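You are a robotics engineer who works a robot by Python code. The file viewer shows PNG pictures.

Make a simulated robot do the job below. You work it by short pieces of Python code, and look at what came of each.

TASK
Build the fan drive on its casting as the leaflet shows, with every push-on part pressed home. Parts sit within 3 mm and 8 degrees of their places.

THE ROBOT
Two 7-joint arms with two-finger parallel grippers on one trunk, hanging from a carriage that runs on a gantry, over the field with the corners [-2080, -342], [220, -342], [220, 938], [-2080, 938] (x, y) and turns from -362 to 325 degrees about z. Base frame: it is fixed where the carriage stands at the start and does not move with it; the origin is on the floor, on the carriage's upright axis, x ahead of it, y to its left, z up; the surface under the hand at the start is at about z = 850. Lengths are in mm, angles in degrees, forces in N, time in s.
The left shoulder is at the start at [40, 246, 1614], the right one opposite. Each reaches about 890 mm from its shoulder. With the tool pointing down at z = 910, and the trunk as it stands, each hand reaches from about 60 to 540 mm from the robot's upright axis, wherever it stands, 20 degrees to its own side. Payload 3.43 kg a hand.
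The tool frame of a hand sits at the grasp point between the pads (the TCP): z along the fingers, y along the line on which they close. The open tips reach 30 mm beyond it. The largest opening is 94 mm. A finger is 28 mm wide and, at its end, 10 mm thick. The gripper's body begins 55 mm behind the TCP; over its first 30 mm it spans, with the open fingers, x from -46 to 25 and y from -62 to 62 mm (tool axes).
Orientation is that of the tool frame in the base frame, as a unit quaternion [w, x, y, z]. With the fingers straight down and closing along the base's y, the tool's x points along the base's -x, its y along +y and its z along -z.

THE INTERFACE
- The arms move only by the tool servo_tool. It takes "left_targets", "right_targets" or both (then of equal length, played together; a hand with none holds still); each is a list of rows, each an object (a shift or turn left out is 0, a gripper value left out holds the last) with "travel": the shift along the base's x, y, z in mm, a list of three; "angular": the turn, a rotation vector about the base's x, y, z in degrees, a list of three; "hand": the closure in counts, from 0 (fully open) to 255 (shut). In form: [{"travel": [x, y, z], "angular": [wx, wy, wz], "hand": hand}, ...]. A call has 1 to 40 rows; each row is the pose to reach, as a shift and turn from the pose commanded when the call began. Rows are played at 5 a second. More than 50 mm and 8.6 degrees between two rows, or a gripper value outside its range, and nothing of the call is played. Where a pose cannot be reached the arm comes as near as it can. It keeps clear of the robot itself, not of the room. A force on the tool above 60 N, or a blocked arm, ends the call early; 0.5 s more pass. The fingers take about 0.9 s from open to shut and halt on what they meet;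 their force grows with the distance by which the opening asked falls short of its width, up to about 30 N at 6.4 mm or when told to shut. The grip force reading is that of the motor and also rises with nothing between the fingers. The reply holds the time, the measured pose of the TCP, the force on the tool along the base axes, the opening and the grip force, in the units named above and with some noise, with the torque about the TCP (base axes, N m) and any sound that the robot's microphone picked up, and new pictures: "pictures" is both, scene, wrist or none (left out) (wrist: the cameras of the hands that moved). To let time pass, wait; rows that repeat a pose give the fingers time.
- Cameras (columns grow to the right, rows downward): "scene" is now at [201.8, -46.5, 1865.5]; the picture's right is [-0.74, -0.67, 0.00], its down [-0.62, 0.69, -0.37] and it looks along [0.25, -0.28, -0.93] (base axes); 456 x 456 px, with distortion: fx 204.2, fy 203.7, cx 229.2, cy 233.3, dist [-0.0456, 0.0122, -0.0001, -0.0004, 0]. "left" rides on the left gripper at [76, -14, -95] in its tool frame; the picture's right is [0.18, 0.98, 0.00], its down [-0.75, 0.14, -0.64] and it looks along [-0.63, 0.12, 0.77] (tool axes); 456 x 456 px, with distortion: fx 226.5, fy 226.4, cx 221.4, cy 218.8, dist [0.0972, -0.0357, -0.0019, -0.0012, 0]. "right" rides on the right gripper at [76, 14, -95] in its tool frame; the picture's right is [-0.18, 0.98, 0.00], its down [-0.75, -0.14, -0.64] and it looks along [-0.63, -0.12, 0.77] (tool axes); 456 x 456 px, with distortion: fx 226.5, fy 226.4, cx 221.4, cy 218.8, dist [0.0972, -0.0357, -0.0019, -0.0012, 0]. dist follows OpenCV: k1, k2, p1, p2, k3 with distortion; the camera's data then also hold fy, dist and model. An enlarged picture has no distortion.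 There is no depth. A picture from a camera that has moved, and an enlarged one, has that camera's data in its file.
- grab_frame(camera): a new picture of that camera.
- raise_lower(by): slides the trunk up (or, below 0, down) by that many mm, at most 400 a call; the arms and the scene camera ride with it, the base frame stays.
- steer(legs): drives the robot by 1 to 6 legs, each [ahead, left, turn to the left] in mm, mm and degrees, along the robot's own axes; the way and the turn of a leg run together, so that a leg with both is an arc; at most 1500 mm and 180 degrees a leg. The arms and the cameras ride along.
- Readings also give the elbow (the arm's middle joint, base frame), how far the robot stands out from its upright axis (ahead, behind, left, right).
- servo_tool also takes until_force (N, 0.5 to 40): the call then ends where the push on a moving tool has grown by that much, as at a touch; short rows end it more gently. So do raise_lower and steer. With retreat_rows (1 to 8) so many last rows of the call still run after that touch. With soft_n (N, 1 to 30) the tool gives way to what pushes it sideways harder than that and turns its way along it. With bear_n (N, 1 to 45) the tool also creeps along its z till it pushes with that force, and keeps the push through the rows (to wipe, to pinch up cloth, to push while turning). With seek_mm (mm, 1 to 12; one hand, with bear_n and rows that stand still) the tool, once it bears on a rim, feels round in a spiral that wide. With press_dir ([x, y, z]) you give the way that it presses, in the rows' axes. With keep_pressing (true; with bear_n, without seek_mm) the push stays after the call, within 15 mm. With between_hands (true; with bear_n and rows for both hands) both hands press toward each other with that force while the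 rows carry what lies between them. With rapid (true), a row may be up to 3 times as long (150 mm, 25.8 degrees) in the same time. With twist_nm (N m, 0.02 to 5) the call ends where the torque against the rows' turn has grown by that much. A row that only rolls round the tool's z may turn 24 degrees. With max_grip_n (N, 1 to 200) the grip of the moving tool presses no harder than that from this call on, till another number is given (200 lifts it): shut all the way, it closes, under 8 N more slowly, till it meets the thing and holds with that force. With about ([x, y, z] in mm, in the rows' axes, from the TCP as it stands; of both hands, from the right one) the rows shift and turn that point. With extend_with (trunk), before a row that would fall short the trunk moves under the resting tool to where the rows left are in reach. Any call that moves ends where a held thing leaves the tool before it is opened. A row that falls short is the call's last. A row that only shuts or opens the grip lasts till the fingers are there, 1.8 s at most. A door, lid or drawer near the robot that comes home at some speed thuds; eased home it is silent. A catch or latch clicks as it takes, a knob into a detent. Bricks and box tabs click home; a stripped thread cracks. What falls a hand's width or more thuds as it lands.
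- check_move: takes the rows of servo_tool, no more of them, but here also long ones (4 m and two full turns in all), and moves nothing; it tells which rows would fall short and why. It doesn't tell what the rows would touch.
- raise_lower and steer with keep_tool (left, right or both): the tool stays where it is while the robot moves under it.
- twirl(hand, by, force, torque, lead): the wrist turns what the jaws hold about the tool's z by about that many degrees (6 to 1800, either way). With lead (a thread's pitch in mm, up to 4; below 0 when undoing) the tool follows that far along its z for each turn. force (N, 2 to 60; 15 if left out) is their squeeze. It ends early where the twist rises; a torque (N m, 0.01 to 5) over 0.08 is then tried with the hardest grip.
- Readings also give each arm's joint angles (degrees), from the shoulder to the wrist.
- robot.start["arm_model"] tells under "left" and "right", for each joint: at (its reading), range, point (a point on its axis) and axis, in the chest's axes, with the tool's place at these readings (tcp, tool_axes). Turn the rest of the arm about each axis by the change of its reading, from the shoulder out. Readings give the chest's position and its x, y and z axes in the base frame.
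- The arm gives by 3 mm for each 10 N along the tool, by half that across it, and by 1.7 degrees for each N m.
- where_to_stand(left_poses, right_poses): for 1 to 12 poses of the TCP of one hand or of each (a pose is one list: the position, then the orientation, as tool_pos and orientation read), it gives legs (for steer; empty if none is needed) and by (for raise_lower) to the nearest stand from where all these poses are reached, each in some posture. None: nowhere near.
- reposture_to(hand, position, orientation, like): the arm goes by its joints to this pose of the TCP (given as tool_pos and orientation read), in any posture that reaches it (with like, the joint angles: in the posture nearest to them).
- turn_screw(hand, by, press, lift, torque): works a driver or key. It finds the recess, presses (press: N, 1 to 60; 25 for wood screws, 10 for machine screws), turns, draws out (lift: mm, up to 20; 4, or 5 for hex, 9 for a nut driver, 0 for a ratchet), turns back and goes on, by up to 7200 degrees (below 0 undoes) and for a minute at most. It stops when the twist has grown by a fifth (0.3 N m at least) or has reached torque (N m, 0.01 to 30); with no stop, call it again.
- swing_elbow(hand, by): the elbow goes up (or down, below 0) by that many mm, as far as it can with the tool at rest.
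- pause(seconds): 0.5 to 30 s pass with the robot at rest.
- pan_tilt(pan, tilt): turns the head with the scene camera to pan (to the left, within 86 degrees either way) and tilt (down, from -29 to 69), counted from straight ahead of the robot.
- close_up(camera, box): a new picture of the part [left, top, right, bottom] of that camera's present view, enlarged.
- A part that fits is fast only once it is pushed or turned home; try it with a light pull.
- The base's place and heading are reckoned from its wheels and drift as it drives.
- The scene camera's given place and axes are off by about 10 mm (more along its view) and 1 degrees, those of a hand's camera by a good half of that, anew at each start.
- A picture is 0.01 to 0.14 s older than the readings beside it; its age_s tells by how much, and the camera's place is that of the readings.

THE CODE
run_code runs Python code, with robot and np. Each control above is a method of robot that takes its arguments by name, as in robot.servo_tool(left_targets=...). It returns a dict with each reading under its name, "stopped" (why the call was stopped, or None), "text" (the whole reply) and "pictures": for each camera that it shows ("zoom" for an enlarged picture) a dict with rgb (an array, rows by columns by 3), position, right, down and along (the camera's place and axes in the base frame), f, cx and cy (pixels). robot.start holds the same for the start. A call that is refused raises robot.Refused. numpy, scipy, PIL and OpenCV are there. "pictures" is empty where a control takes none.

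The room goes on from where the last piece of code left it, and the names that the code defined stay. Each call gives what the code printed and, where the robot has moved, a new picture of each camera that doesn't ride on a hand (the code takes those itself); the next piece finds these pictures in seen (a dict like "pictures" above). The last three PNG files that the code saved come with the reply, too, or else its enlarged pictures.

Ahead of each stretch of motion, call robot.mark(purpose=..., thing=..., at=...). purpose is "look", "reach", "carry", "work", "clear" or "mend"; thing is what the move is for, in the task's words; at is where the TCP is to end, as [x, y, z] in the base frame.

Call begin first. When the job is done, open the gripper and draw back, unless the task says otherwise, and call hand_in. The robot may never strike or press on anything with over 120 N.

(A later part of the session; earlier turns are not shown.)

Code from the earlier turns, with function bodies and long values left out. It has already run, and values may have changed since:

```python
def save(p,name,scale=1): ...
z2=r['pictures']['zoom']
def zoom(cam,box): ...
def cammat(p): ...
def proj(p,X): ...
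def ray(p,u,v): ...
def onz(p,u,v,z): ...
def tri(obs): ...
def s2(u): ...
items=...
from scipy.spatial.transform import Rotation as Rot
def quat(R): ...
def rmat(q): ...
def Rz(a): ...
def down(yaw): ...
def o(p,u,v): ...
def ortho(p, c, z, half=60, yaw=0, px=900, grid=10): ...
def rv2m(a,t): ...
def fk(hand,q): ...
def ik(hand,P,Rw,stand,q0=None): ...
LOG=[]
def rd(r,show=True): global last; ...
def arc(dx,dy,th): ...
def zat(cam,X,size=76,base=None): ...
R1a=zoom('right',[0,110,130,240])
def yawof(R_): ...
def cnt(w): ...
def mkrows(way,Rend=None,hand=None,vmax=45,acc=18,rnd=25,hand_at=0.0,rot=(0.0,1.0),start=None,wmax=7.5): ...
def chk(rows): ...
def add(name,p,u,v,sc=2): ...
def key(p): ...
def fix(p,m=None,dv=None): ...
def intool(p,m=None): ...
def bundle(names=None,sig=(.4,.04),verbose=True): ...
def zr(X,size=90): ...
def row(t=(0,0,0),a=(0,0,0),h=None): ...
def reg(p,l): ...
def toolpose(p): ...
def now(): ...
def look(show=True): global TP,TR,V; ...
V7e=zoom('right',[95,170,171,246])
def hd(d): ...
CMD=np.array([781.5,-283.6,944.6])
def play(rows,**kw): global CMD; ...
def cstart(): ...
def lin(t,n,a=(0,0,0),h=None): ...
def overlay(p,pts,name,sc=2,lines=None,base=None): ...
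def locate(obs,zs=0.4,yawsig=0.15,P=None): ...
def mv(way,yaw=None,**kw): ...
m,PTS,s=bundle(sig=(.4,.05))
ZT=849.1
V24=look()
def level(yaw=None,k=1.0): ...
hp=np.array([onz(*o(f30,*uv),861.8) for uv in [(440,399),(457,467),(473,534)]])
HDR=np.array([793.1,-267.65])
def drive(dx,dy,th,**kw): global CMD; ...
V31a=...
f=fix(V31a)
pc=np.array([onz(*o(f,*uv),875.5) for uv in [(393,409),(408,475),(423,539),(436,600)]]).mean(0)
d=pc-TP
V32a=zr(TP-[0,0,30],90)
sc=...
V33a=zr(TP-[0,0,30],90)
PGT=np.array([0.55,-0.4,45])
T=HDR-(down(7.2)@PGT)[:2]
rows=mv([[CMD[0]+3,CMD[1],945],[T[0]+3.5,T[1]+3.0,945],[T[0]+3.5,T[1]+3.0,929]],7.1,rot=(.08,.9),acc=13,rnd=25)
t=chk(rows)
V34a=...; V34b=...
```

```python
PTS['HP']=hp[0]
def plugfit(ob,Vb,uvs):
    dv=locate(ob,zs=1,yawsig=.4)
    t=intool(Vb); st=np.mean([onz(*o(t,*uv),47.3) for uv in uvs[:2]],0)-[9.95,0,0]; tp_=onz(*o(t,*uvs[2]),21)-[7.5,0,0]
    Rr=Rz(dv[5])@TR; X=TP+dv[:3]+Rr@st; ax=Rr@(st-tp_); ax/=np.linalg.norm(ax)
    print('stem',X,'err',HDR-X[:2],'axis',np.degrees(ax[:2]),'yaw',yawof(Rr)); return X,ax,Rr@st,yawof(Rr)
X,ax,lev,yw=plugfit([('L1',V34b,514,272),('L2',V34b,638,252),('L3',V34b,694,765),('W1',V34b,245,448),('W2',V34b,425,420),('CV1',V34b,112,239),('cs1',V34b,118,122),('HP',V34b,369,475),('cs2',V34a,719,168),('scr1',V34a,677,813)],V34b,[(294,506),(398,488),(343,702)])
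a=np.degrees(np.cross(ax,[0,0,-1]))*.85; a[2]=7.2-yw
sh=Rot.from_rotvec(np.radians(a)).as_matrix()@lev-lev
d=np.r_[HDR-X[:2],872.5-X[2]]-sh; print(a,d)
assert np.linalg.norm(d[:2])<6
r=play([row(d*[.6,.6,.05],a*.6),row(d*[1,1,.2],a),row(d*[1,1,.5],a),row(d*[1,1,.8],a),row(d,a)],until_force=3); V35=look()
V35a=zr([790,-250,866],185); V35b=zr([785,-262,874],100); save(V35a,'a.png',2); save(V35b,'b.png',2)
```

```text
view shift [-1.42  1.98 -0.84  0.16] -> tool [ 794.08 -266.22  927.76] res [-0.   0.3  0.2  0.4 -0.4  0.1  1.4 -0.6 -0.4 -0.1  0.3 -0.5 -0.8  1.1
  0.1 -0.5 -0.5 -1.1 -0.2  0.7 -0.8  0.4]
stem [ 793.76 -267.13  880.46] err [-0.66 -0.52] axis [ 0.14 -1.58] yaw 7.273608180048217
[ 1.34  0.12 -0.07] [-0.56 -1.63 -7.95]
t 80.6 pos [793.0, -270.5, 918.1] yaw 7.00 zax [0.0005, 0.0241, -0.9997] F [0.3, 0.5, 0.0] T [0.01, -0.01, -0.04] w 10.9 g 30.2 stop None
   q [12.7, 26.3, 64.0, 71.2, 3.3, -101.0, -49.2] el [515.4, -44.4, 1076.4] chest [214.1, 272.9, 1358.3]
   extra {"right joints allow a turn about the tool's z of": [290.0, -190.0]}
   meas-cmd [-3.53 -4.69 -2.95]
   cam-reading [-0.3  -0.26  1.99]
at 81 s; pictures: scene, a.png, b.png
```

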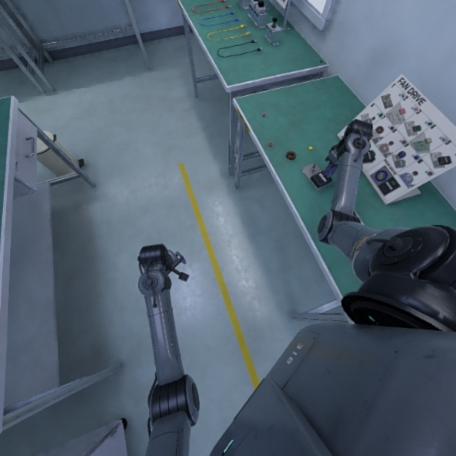

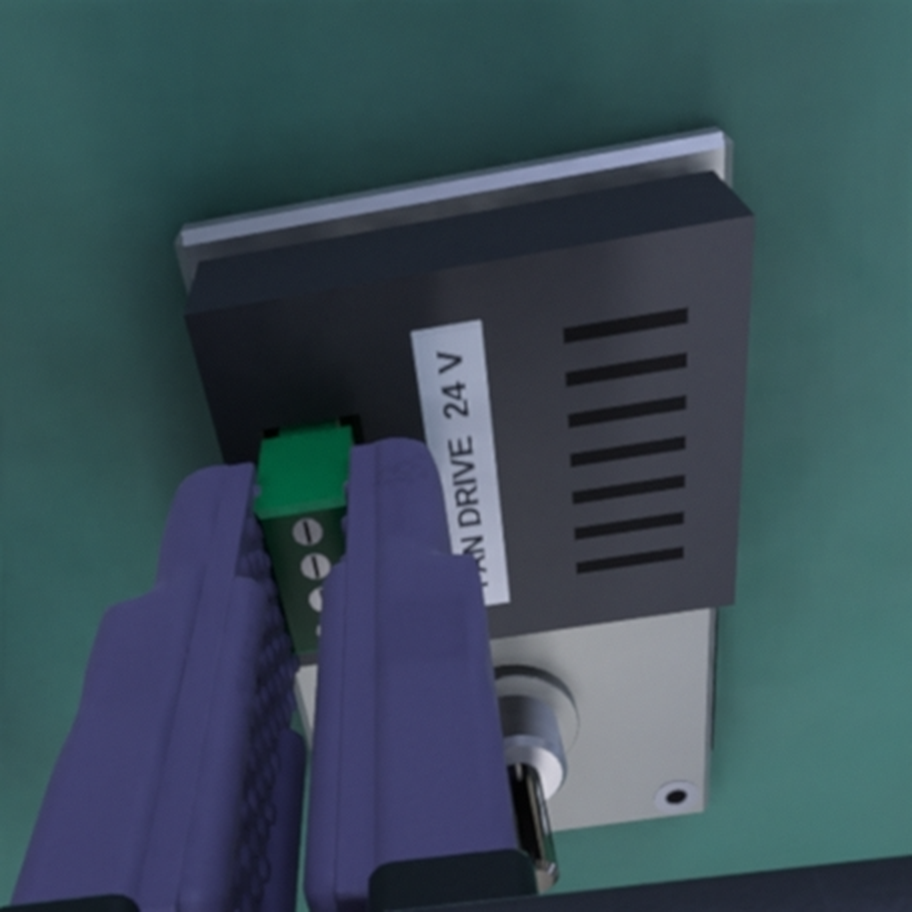

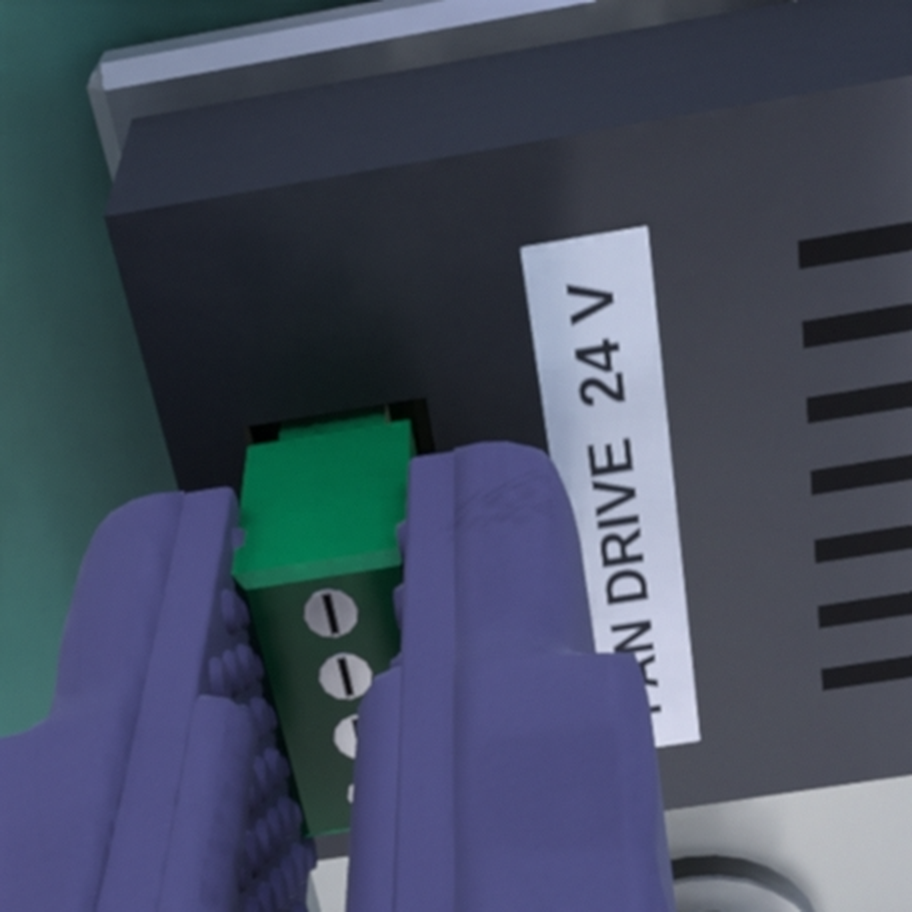

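```python
ob=[('L1',V35b,520,247),('L2',V35b,647,226),('L3',V35b,701,740),('W1',V35b,241,426),('W2',V35b,428,398),('CV1',V35b,104,218),('cs1',V35b,104,91),('cs2',V35a,724,149),('scr1',V35a,677,796)]
X,ax,lev,yw=plugfit(ob,V34b,[(294,506),(398,488),(343,702)])
print(onz(*o(intool(V35b),331,613),21),onz(*o(intool(V34b),343,702),21))
e=HDR-X[:2]
assert np.linalg.norm(e)<1.8 and X[2]>870
rows=[row((e[0],e[1],0))]+[row((e[0],e[1],-0.8*i)) for i in range(1,22)]
r=play(rows,until_force=9,soft_n=2); V36=look()
V36b=zr([785,-262,874],100); save(V36b,'b.png',2)
```

```text
view shift [-0.53  1.7   1.45  0.32] -> tool [ 792.47 -268.8   919.55] res [ 0.1 -0.   0.6 -0.1 -0.4  0.3  1.7  0.2 -0.7 -0.6  0.4 -0.9 -1.7  1.5
 -0.2 -0.8 -0.1  1.1  1.5  0.8]
stem [ 792.06 -268.3   872.25] err [1.04 0.65] axis [0.03 0.13] yaw 7.313808752443622
[ 7.94  0.03 21.  ] [ 7.93 -0.   21.  ]
t 84.7 pos [795.5, -271.0, 911.5] yaw 7.11 zax [-0.0034, 0.0218, -0.9998] F [0.2, 0.4, 0.2] T [0.0, 0.01, -0.02] w 10.9 g 29.8 stop stopped in row 18 (right hand): the force on the tool changed by as much as was asked; the commanded pose now lies on the row's line, as far along as the tool got
   q [12.8, 26.5, 63.8, 69.5, 3.2, -99.7, -49.0] el [515.8, -45.6, 1076.7] chest [214.1, 272.9, 1358.2]
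   extra {"right joints allow a turn about the tool's z of": [290.0, -200.0], 'heard': 'snap', 'stopped in row 18 (right hand)': "the force on the tool changed by as much as was asked; the commanded pose now lies on the row's line, as far along as the tool got"}
   meas-cmd [-2.07 -5.83  0.  ]
   cam-reading [-1.04 -1.09  0.59]
at 85 s; pictures: scene, b.png
```

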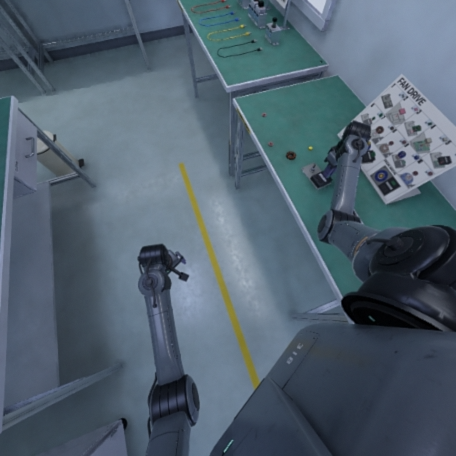

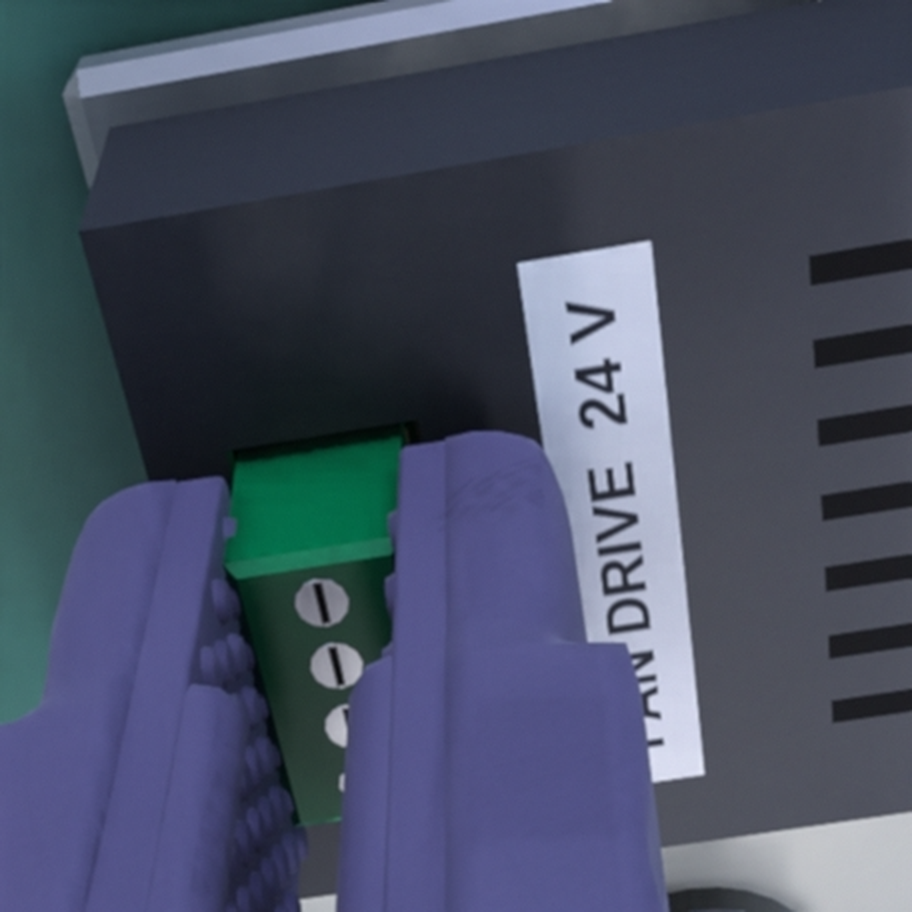

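```python
robot.mark(purpose='work',thing='plug',at=[795,-271,911])
PRESSPULL=[row((0,0,-2.5)),row((0,0,-4.5)),row((0,0,-5)),row((0,0,-2)),row((0,0,0.6)),row((0,0,1.8))]
r=play(PRESSPULL); V37=look()
V37b=zr(TP+(np.array([785,-262,874])-toolpose(V36)[0]),100); save(V37b,'b.png',2)
```

```text
t 86.1 pos [795.6, -269.0, 912.2] yaw 7.00 zax [-0.0013, 0.022, -0.9998] F [0.7, 0.2, -0.2] T [0.03, -0.02, -0.05] w 10.9 g 29.7 stop None
   q [12.7, 26.3, 63.9, 69.9, 3.2, -99.8, -49.0] el [517.3, -43.3, 1072.3] chest [214.1, 273.0, 1358.2]
   extra {"right joints allow a turn about the tool's z of": [290.0, -200.0]}
   meas-cmd [-1.97 -3.83 -1.1 ]
   cam-reading [-1.51 -0.85 -1.  ]
at 86 s; pictures: scene, b.png
```

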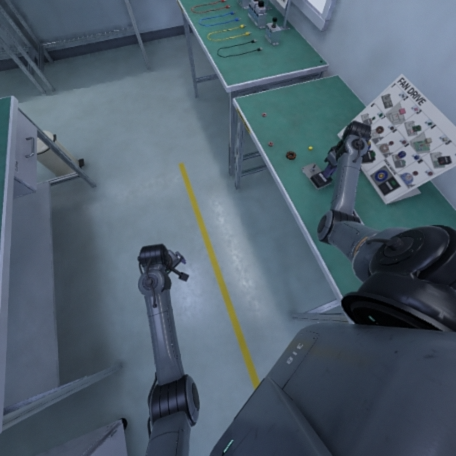

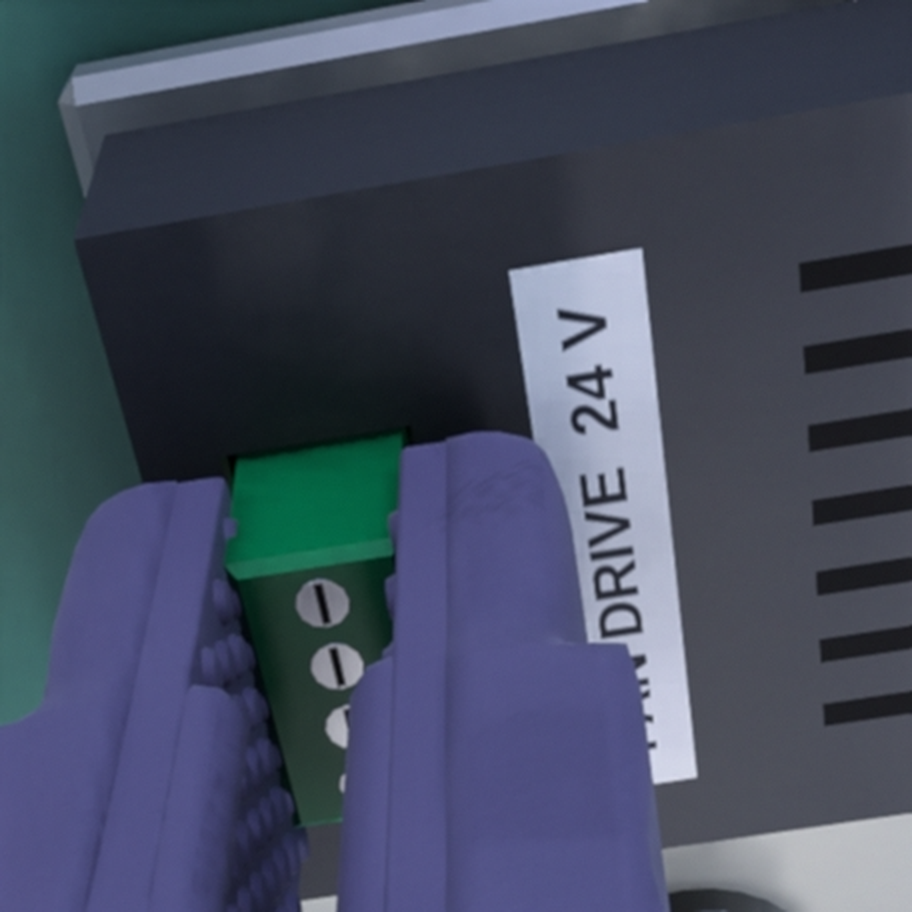

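```python
r=play([row((0,0,0.7)),row((0,0,1.4)),row((0,0,2.1)),row((0,0,2.8)),row((0,0,2.8)),row((0,0,2.8))]); V38=look()
V38b=zr(TP+(np.array([785,-262,874])-toolpose(V36)[0]),100); save(V38b,'b.png',2)
```

```text
t 87.4 pos [794.9, -267.6, 914.4] yaw 7.11 zax [-0.0034, 0.0218, -0.9998] F [-0.1, 0.5, -2.0] T [-0.07, 0.02, 0.04] w 10.9 g 30.3 stop None
   q [12.8, 26.5, 63.7, 69.9, 3.2, -100.0, -48.9] el [517.2, -44.7, 1079.7] chest [214.0, 273.0, 1358.3]
   extra {'left_mean force': [-0.29, 0.08, -0.02], 'right_mean force': [0.19, 0.0, -2.09], "right joints allow a turn about the tool's z of": [290.0, -200.0]}
   meas-cmd [-2.67 -2.43 -1.7 ]
   cam-reading [-0.08 -1.13 -1.2 ]
at 87 s; pictures: scene, b.png
```

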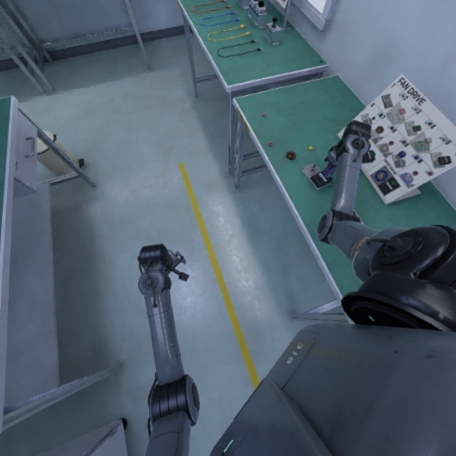

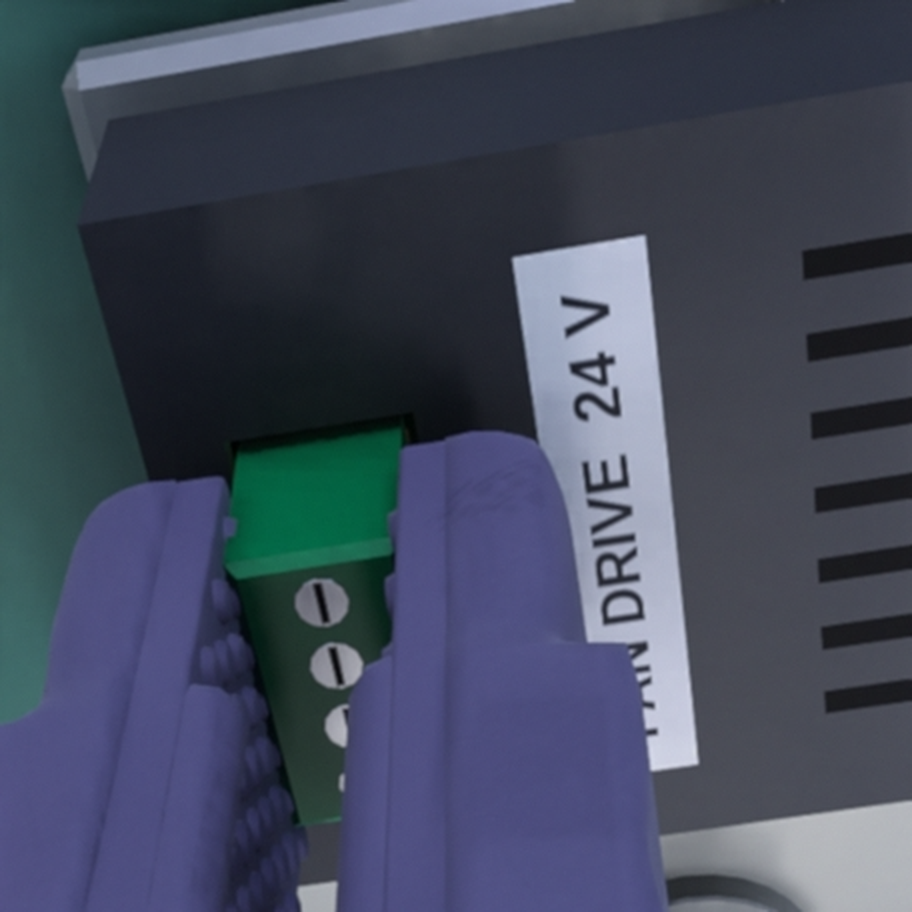

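```python
robot.mark(purpose='clear',thing='plug',at=[797,-265,945])
a=level(7.3)
r=play([row((0,0,-2.5)),row((0,0,-4.8)),row((0,0,-4.8)),row((0,0,-4.8),h=cnt(30)),row((0,0,-4.8)),row((0,0,-4)),row((0,0,4)),row((0,1,18),a*.5,cnt(62)),row((2,3,31),a)]); V39=look()
V39a=zr([800,-250,866],170); save(V39a,'a.png',2)
S4=robot.grab_frame(camera='scene')['pictures']['scene']
s4a=zat('scene',[960,-220,855],80,S4); s4b=zat('scene',[1170,-170,855],76,S4); save(s4a,'b.png',2); save(s4b,'c.png',2)
```

```text
t 90.1 pos [794.8, -266.0, 945.7] yaw 7.00 zax [-0.0004, 0.006, -1.0] F [0.3, 0.4, 0.5] T [0.01, 0.0, -0.02] w 61.9 g 0.0 stop None
   q [12.3, 26.4, 62.6, 75.4, 3.4, -104.4, -47.9] el [516.9, -46.3, 1075.8] chest [214.2, 272.9, 1358.3]
   extra {"right joints allow a turn about the tool's z of": [20.0, -190.0]}
   meas-cmd [-4.77 -3.83 -1.4 ]
   cam-reading [0.52 0.13 0.64]
at 90 s; pictures: scene, a.png, b.png, c.png
```

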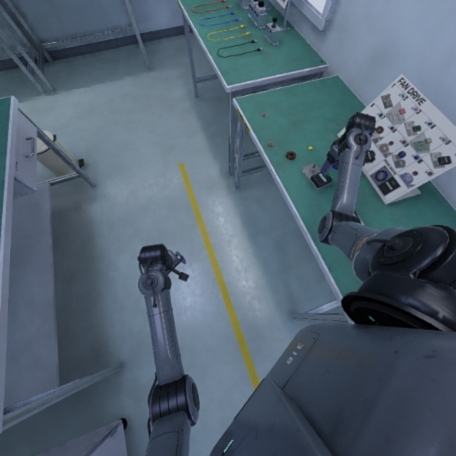

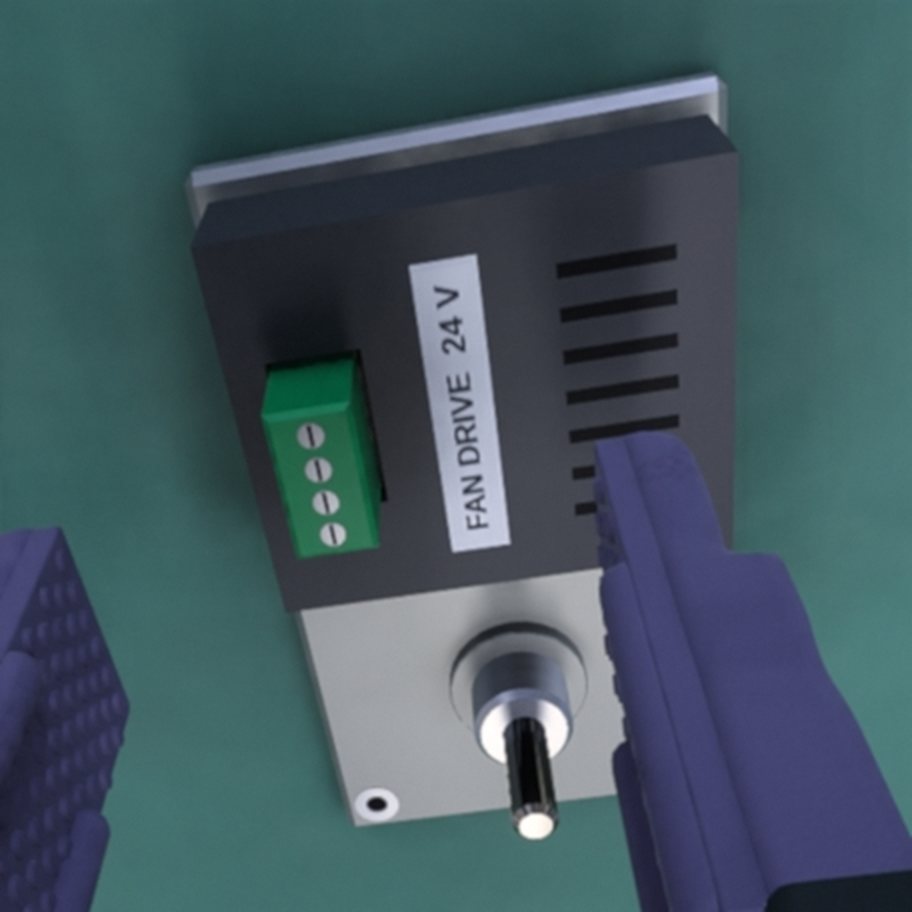

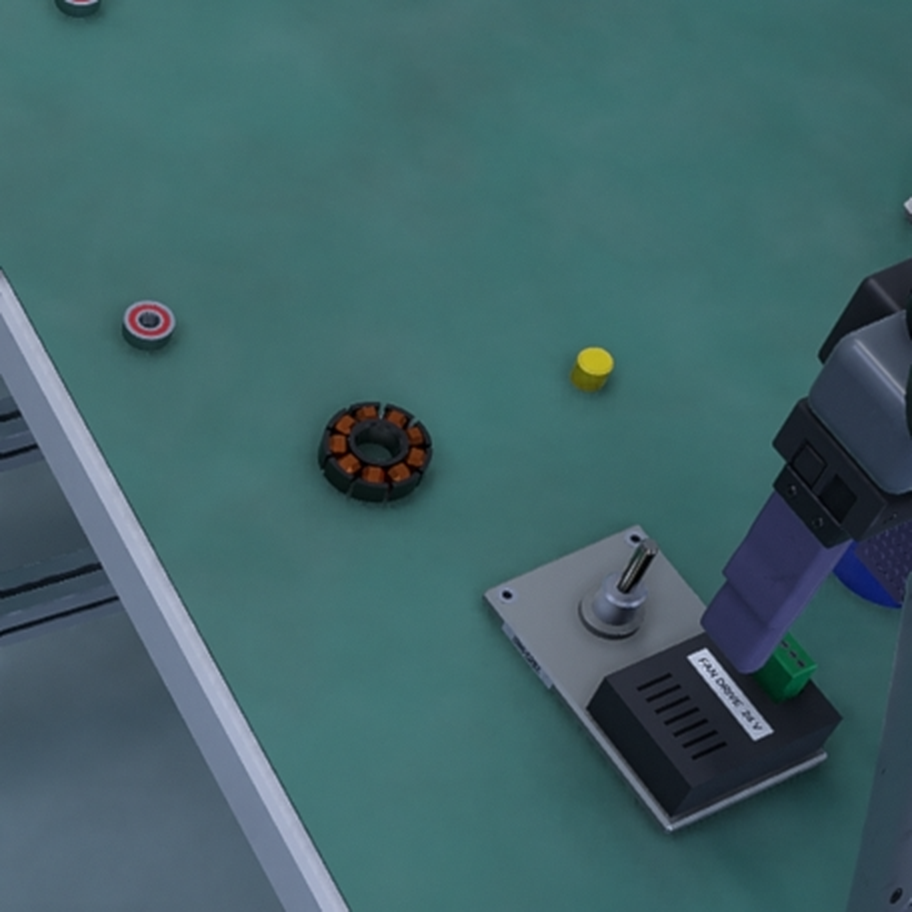

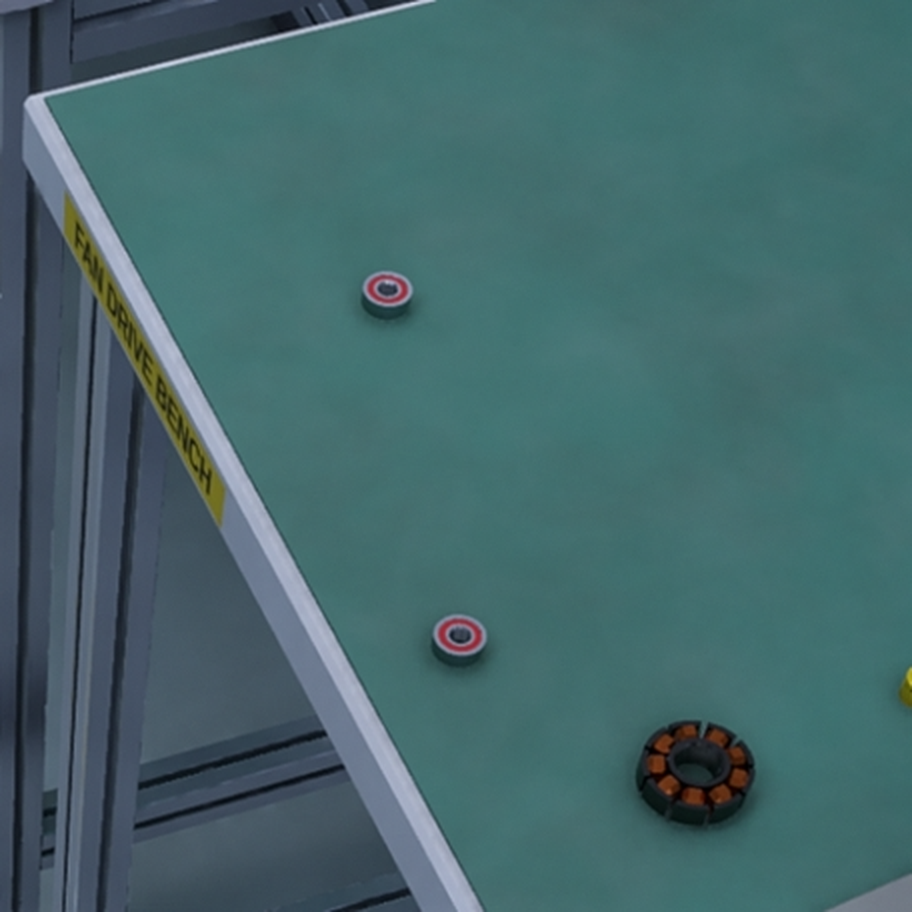

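```python
V39b=zr([852,-237,875],80)
ob=[('L1',V39a,409,265),('L2',V39a,476,254),('L3',V39a,511,544),('L4',V39a,452,552),('cs1',V39a,193,188),('cs2',V39a,718,95),('scr2',V39a,377,804),('shaft',V39a,535,826)]
dv39=locate(ob,zs=1,yawsig=.5)
print(onz(*o(fix(V39a,None,dv39),311,436),888.5),onz(*o(fix(V39a,None,dv39),333,534),888.5))
e1=PTS['scr1']-onz(*o(s4a,507,595),854.7); e2=PTS['scr2']-onz(*o(s4a,634,538),854.7); print(e1,e2)
E=(e1+e2)/2
POS={n:onz(*o(p,u,v),z)+E for n,(p,u,v,z) in dict(stator=(s4a,378,440,859),bB=(s4a,150,319,856),cap=(s4a,595,361,862),bA=(s4b,387,289,856)).items()}
print(POS)
E2=PTS['scr1']-onz(*o(z2,543,513),854.7)
print({n:onz(p,s2(u),s2(v),z-1)+E2 for n,(p,u,v,z) in items.items() if n in('stator','bearingA','bearingB','cap','rotor')})
print(onz(*o(fix(R1a),373,783),859))
def tilt(yaw,t,heading):  # tool leaning so that the fingers point toward 'heading'
    ax=np.array([np.sin(np.radians(heading)),-np.cos(np.radians(heading)),0])
    return Rot.from_rotvec(ax*np.radians(t)).as_matrix()@down(yaw)
print(tilt(0,40,0)[:,2])
save(V39b,'a.png',2); save(V7e,'b.png',2)
```

```text
view shift [-0.34  1.32 -0.28  0.49] -> tool [ 794.46 -264.68  945.42] res [ 0.5  0.6  0.8  0.6 -0.4  0.2  0.4  0.4 -0.6  0.3 -0.3 -1.2 -0.4  0.4
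 -0.2 -1.3 -0.3  1. ]
[ 786.93 -269.32  888.5 ] [ 801.88 -267.41  888.5 ]
[-13.72   7.75   0.02] [-14.28   8.83   0.05]
{'stator': array([ 965.02, -185.63,  859.03]), 'bB': array([1063.45, -124.01,  856.03]), 'cap': array([ 969.95, -291.88,  862.03]), 'bA': array([1264.19, -178.41,  856.03])}
{'bearingA': array([1263.61, -180.17,  856.02]), 'bearingB': array([1063.46, -126.01,  856.02]), 'stator': array([ 962.34, -187.07,  861.02]), 'cap': array([ 971.67, -295.85,  861.02]), 'rotor': array([ 845.98, -372.9 ,  874.02])}
[ 962.9  -188.05  859.  ]
[ 0.64  0.   -0.77]
at 90 s; pictures: a.png, b.png
```

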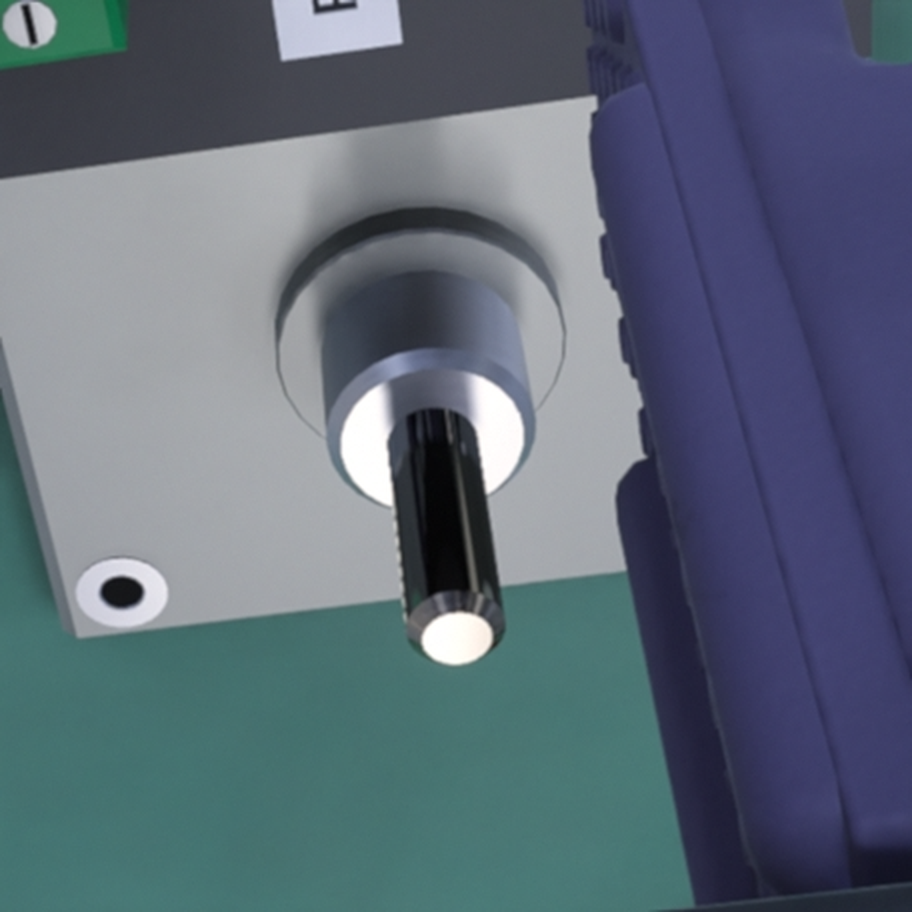

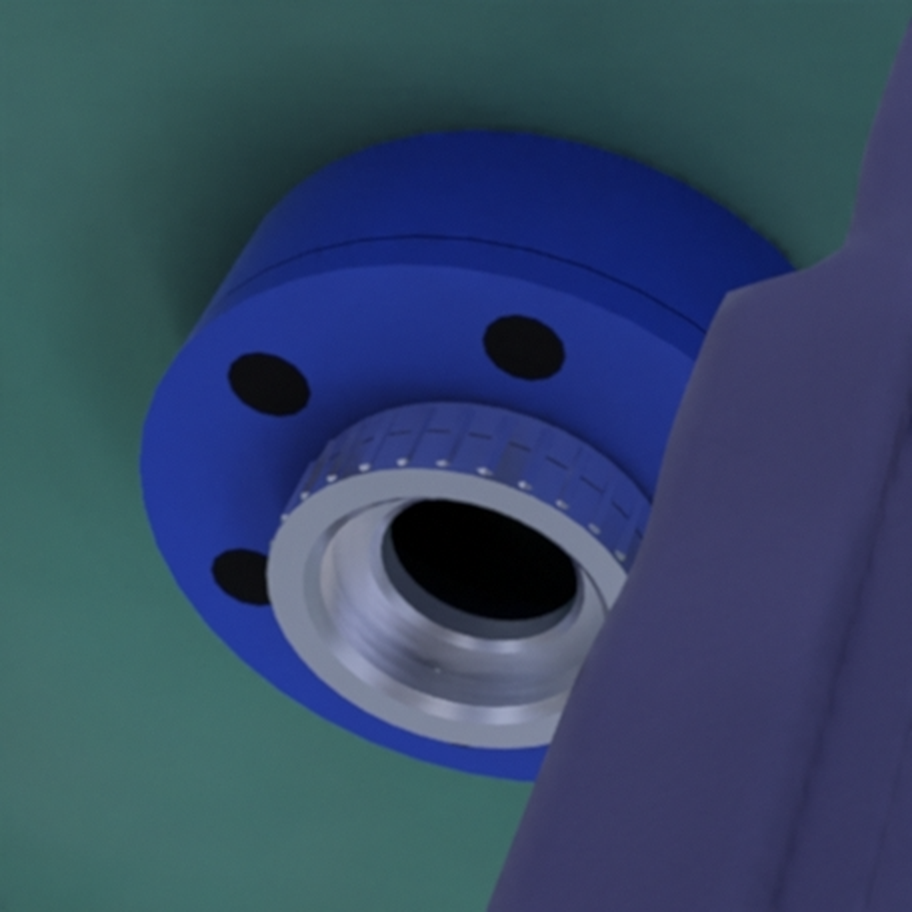

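```python
def circ(f,uvs,z):
    P=np.array([onz(*o(f,*uv),z) for uv in uvs])[:,:2]
    A=np.c_[2*P,np.ones(len(P))]; s=np.linalg.lstsq(A,(P**2).sum(1),rcond=None)[0]; c=s[:2]; r=np.sqrt(s[2]+c@c)
    return np.r_[c,z],round(float(2*r),2),round(float(np.std(np.linalg.norm(P-c,axis=1))),2)
f=fix(V39b,None,dv39)
print(onz(*o(f,122,592),854.75),PTS['scr2'])
for z in (857,858): print('collar',circ(f,[(276,345),(420,229),(566,330),(325,437),(537,410),(300,283),(540,275)],z))
for z in (869.5,871): print('boss',circ(f,[(340,440),(430,369),(524,430),(390,503),(487,494)],z))
for z in (895,896): print('shaft',circ(f,[(421,639),(493,636),(456,611),(458,665)],z))
print(PTS['shaft'])
f=fix(V7e,None,np.array([0.46,0.58,0,0,0.01,0.04]))
print('rotor base',circ(f,[(268,217),(350,155),(470,129),(620,157),(720,207),(795,267)],ZT))
for z in (870,872,874): print('rotor top',circ(f,[(140,460),(180,358),(280,285),(420,264),(560,292),(690,360),(200,612),(330,715),(530,780)],z))
for z in (878,880,882): print('hub top',circ(f,[(266,575),(300,505),(420,467),(540,500),(622,567),(310,665),(420,735),(550,742)],z))
tg=[('stator',[963,-187,884],30),('bB',[1063,-125,881],30),('bBhi',[1063,-125,925],30),('rotor',[846,-373,890],15),('cap',[971,-294,885],20),('shaftHi',[852,-237,942],30),('shaft',[852,-237,892],30)]
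for st in [(216,-10,78,1358)]:
    print(st)
    for n,P,y in tg:
        q,e,el=ik('right',P,down(y),st,q0=[-20,25,110,70,0,-100,-50]); print('  ',n,q.round(0),round(e,1),el.round(0))
for st in [(216,-10,78,1200),(216,-10,78,1130),(216,-150,80,1200),(216,-150,80,1130)]:
  for t_ in (35,40,45):
    for cam in (0,180):
        hdg=hd(np.array([1264,-179])-[464,st[1]-15])
        Rt_=tilt(hdg+cam,t_,hdg); P=np.array([1264,-179,850])-Rt_@[13 if cam==0 else -13,0,31]
        q,e,el=ik('right',P,Rt_,st,q0=[-20,45,110,30,0,-50,-cam*.9]); print(st,t_,cam,q.round(0),round(e,1),el.round(0))
```

```text
[ 883.09 -265.47  854.75] [ 883.18 -265.67  854.75]
collar (array([ 853.23, -237.12,  857.  ]), 25.99, 0.12)
collar (array([ 852.5 , -237.21,  858.  ]), 25.86, 0.12)
boss (array([ 853.92, -236.98,  869.5 ]), 15.67, 0.12)
boss (array([ 852.75, -237.13,  871.  ]), 15.54, 0.12)
shaft (array([ 853.85, -237.06,  895.  ]), 5.73, 0.03)
shaft (array([ 852.94, -237.18,  896.  ]), 5.69, 0.03)
[ 852.43 -237.42  895.81]
rotor base (array([ 845.  , -369.69,  849.1 ]), 55.59, 0.12)
rotor top (array([ 844.05, -369.14,  870.  ]), 55.08, 0.17)
rotor top (array([ 842.44, -368.11,  872.  ]), 54.46, 0.17)
rotor top (array([ 840.83, -367.09,  874.  ]), 53.83, 0.16)
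hub top (array([ 844.93, -369.56,  878.  ]), 30.0, 0.09)
hub top (array([ 843.23, -368.49,  880.  ]), 29.64, 0.09)
hub top (array([ 841.53, -367.41,  882.  ]), 29.28, 0.09)
(216, -10, 78, 1358)
   stator [ -4.  25.  90.  72.  30. -97. -72.] 0.0 [ 627.  -76. 1064.]
   bB [ 10.  46.  84.  36.  38. -81. -75.] 0.0 [ 733.  -39. 1149.]
   bBhi [  8.  46.  79.  44.  45. -90. -80.] 0.0 [ 730.  -43. 1146.]
   rotor [-14.  20. 114.  74.  36. -99. -85.] 0.0 [ 585. -139. 1062.]
   cap [ -8.  36. 104.  53.  41. -90. -84.] 0.0 [ 676. -112. 1107.]
   shaftHi [  -7.   10.  103.  100.   13. -111.  -66.] 0.0 [ 540.  -85. 1032.]
   shaft [  -7.    8.  100.   94.   21. -104.  -73.] 0.0 [ 534.  -81. 1030.]
(216, -10, 78, 1200) 35 0 [  3.  71.  88.  11.   0. -46.  -0.] 12.5 [ 790.  -86. 1121.]
(216, -10, 78, 1200) 35 180 [  -1.   71.   85.   11.   -6.  -46. -172.] 12.9 [ 789.  -90. 1122.]
(216, -10, 78, 1200) 40 0 [  2.  69.  88.  14.  -0. -42.  -0.] 0.9 [ 786.  -85. 1107.]
(216, -10, 78, 1200) 40 180 [  -3.   70.   84.   13.   -8.  -41. -168.] 1.4 [ 786.  -92. 1110.]
(216, -10, 78, 1200) 45 0 [ -2.  59.  87.  30.  -4. -44.   6.] 0.0 [ 765.  -89. 1053.]
(216, -10, 78, 1200) 45 180 [ -24.   67.   67.   21.  -27.  -29. -125.] 0.1 [ 776. -119. 1101.]
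(216, -10, 78, 1130) 35 0 [  4.  76.  87.  13.   0. -54.  -1.] 1.3 [ 795.  -87. 1078.]
(216, -10, 78, 1130) 35 180 [  -2.   76.   87.   12.   -7.  -53. -172.] 1.7 [ 794.  -92. 1080.]
(216, -10, 78, 1130) 40 0 [  6.  65.  88.  32.   6. -57.  -8.] 0.0 [ 781.  -75. 1015.]
(216, -10, 78, 1130) 40 180 [ -24.   71.   85.   22.  -30.  -45. -138.] 0.1 [ 783. -119. 1057.]
(216, -10, 78, 1130) 45 0 [ 10.  59.  89.  41.  11. -54. -16.] 0.0 [771. -59. 986.]
(216, -10, 78, 1130) 45 180 [ -32.   66.   82.   34.  -33.  -41. -125.] 0.0 [ 768. -143. 1033.]
(216, -150, 80, 1200) 35 0 [ 19.  66.  70.  17.  -0. -50.  -1.] 0.3 [ 791. -164. 1100.]
(216, -150, 80, 1200) 35 180 [  14.   69.   64.   14.  -12.  -47. -165.] 0.8 [ 793. -174. 1112.]
(216, -150, 80, 1200) 40 0 [ 11.  58.  75.  33.  -4. -51.   4.] 0.0 [ 770. -169. 1050.]
(216, -150, 80, 1200) 40 180 [  -7.   70.   53.   21.  -32.  -34. -127.] 0.1 [ 788. -202. 1104.]
(216, -150, 80, 1200) 45 0 [  3.  54.  74.  40. -10. -48.  14.] 0.0 [ 755. -185. 1025.]
(216, -150, 80, 1200) 45 180 [ -25.   68.   50.   33.  -33.  -27. -107.] 0.0 [ 779. -235. 1096.]
(216, -150, 80, 1130) 35 0 [ 19.  64.  71.  33.   3. -63.  -5.] 0.0 [ 786. -160. 1017.]
(216, -150, 80, 1130) 35 180 [   1.   74.   64.   21.  -32.  -51. -141.] 0.1 [ 796. -196. 1064.]
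(216, -150, 80, 1130) 40 0 [ 18.  58.  75.  43.   6. -62.  -9.] 0.0 [ 773. -152.  985.]
(216, -150, 80, 1130) 40 180 [ -20.   73.   65.   30.  -42.  -40. -117.] 0.0 [ 790. -223. 1056.]
(216, -150, 80, 1130) 45 0 [ 16.  53.  77.  49.   6. -59. -10.] 0.0 [ 760. -149.  960.]
(216, -150, 80, 1130) 45 180 [ -26.   66.   69.   42.  -38.  -41. -117.] 0.0 [ 775. -247. 1024.]
at 90 s; pictures: none, as the robot has not moved
```

```python
SH=np.array([852.9,-237.2]); PTS['shaft']=np.array([852.9,-237.2,896.0])
robot.mark(purpose='reach',thing='stator',at=[963,-187,883])
r=drive(0,-310,50)
print(r['left_tool_pos'])
rows=mv([[966,-150,940],[965,-186,925],[965,-186,902]],30,rot=(0.05,.9),acc=16,rnd=25); t=chk(rows)
```

```text
t 96.9 pos [999.3, 32.7, 945.1] yaw 52.72 zax [-0.0036, 0.0027, -1.0] F [-0.4, 0.9, 0.1] T [0.0, 0.03, -0.01] w 61.9 g 0.1 stop stopped in leg 1: the robot was blocked (the scanner: something stands in the base's way); the commanded pose is now the measured one
   q [12.3, 26.4, 62.6, 75.4, 3.3, -104.4, -47.9] el [644.5, -17.0, 1076.6] chest [206.0, -7.3, 1357.3]
   extra {'stops so far': 1, 'stopped in leg 1': "the robot was blocked (the scanner: something stands in the base's way); the commanded pose is now the measured one"}
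[207.5, -8.8, 73.7]
[353.9, 432.0, 838.6]
8 rows: every row is in reach
at 97 s; pictures: scene
```

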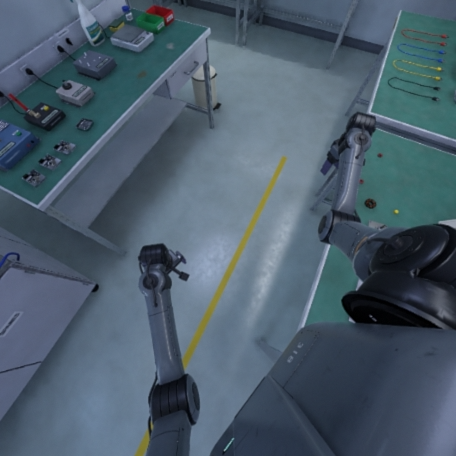

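```python
print(r['text'])
print([l['stands out'] for l in LOG[::6]])
CMD=now()[0]
for st in [(206,-7,73.7,1357)]:
    for n,P,y in tg:
        q,e,el=ik('right',P,down(y),st,q0=[-20,25,110,70,0,-100,-50]); print('  ',n,q.round(0),round(e,1),el.round(0))
overlay(fix(V24),{str(z):[217,170,z] for z in (500,600,700,800,850,900,950,1000)},'a.png')
save(robot.grab_frame(camera='scene')['pictures']['scene'],'b.png',2)
V40=look(); save(V40,'c.png',2)
```

```text
time_s: 96.9
left_tool_pos: [353.9, 432.0, 838.6]
left_orientation: [0.0, -0.6, 0.8, 0.0]
left_ft_force: [0.7, -0.7, -0.9]
left_torque: [-0.01, -0.01, 0.04]
left_width: 93.7
left_grip_force: 0.1
left_joint angles: [16.0, -9.5, -29.0, 73.6, -8.7, -92.2, 39.1]
left_elbow: [83.3, 194.4, 1047.0]
right_tool_pos: [999.3, 32.7, 945.1]
right_orientation: [-0.001, -0.444, 0.896, 0.002]
right_ft_force: [-0.4, 0.9, 0.1]
right_torque: [0.0, 0.03, -0.01]
right_width: 61.9
right_grip_force: 0.1
right_joint angles: [12.3, 26.4, 62.6, 75.4, 3.3, -104.4, -47.9]
right_elbow: [644.5, -17.0, 1076.6]
trunk travel left (down, up): [-511.0, 270.0]
robot x, y, heading: [207.5, -8.8, 73.7]
stands out: [517.0, 94.0, 312.0, 803.0]
chest position: [206.0, -7.3, 1357.3]
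chest axes: [[0.2801, 0.96, 0.0], [-0.96, 0.2801, 0.0], [0.0, 0.0, 1.0]]
head pan, tilt: [-48.1, 68.0]
stops so far: 1
stopped in leg 1: the robot was blocked (the scanner: something stands in the base's way); the commanded pose is now the measured one
[[517.0, 129.0, 312.0, 324.0], [517.0, 94.0, 312.0, 724.0], [517.0, 94.0, 312.0, 631.0], [517.0, 94.0, 312.0, 763.0], [517.0, 281.0, 312.0, 554.0], [517.0, 94.0, 312.0, 708.0], [517.0, 94.0, 312.0, 807.0]]
   stator [ -0.  26.  83.  70.  30. -97. -70.] 0.0 [ 623.  -86. 1066.]
   bB [ 15.  47.  76.  33.  31. -80. -67.] 0.0 [ 727.  -52. 1155.]
   bBhi [ 16.  47.  71.  39.  45. -87. -79.] 0.0 [ 730.  -49. 1159.]
   rotor [-12.  21. 108.  75.  33. -99. -81.] 0.0 [ 575. -148. 1059.]
   cap [ -4.  38.  97.  51.  42. -89. -83.] 0.0 [ 672. -121. 1110.]
   shaftHi [  -5.   11.   97.  100.   10. -111.  -62.] 0.0 [ 535.  -94. 1032.]
   shaft [  -5.    9.   95.   93.   18. -104.  -68.] 0.0 [ 527.  -91. 1029.]
   cam-reading [-1.34 -0.35  0.62]
at 97 s; pictures: a.png, b.png, c.png
```

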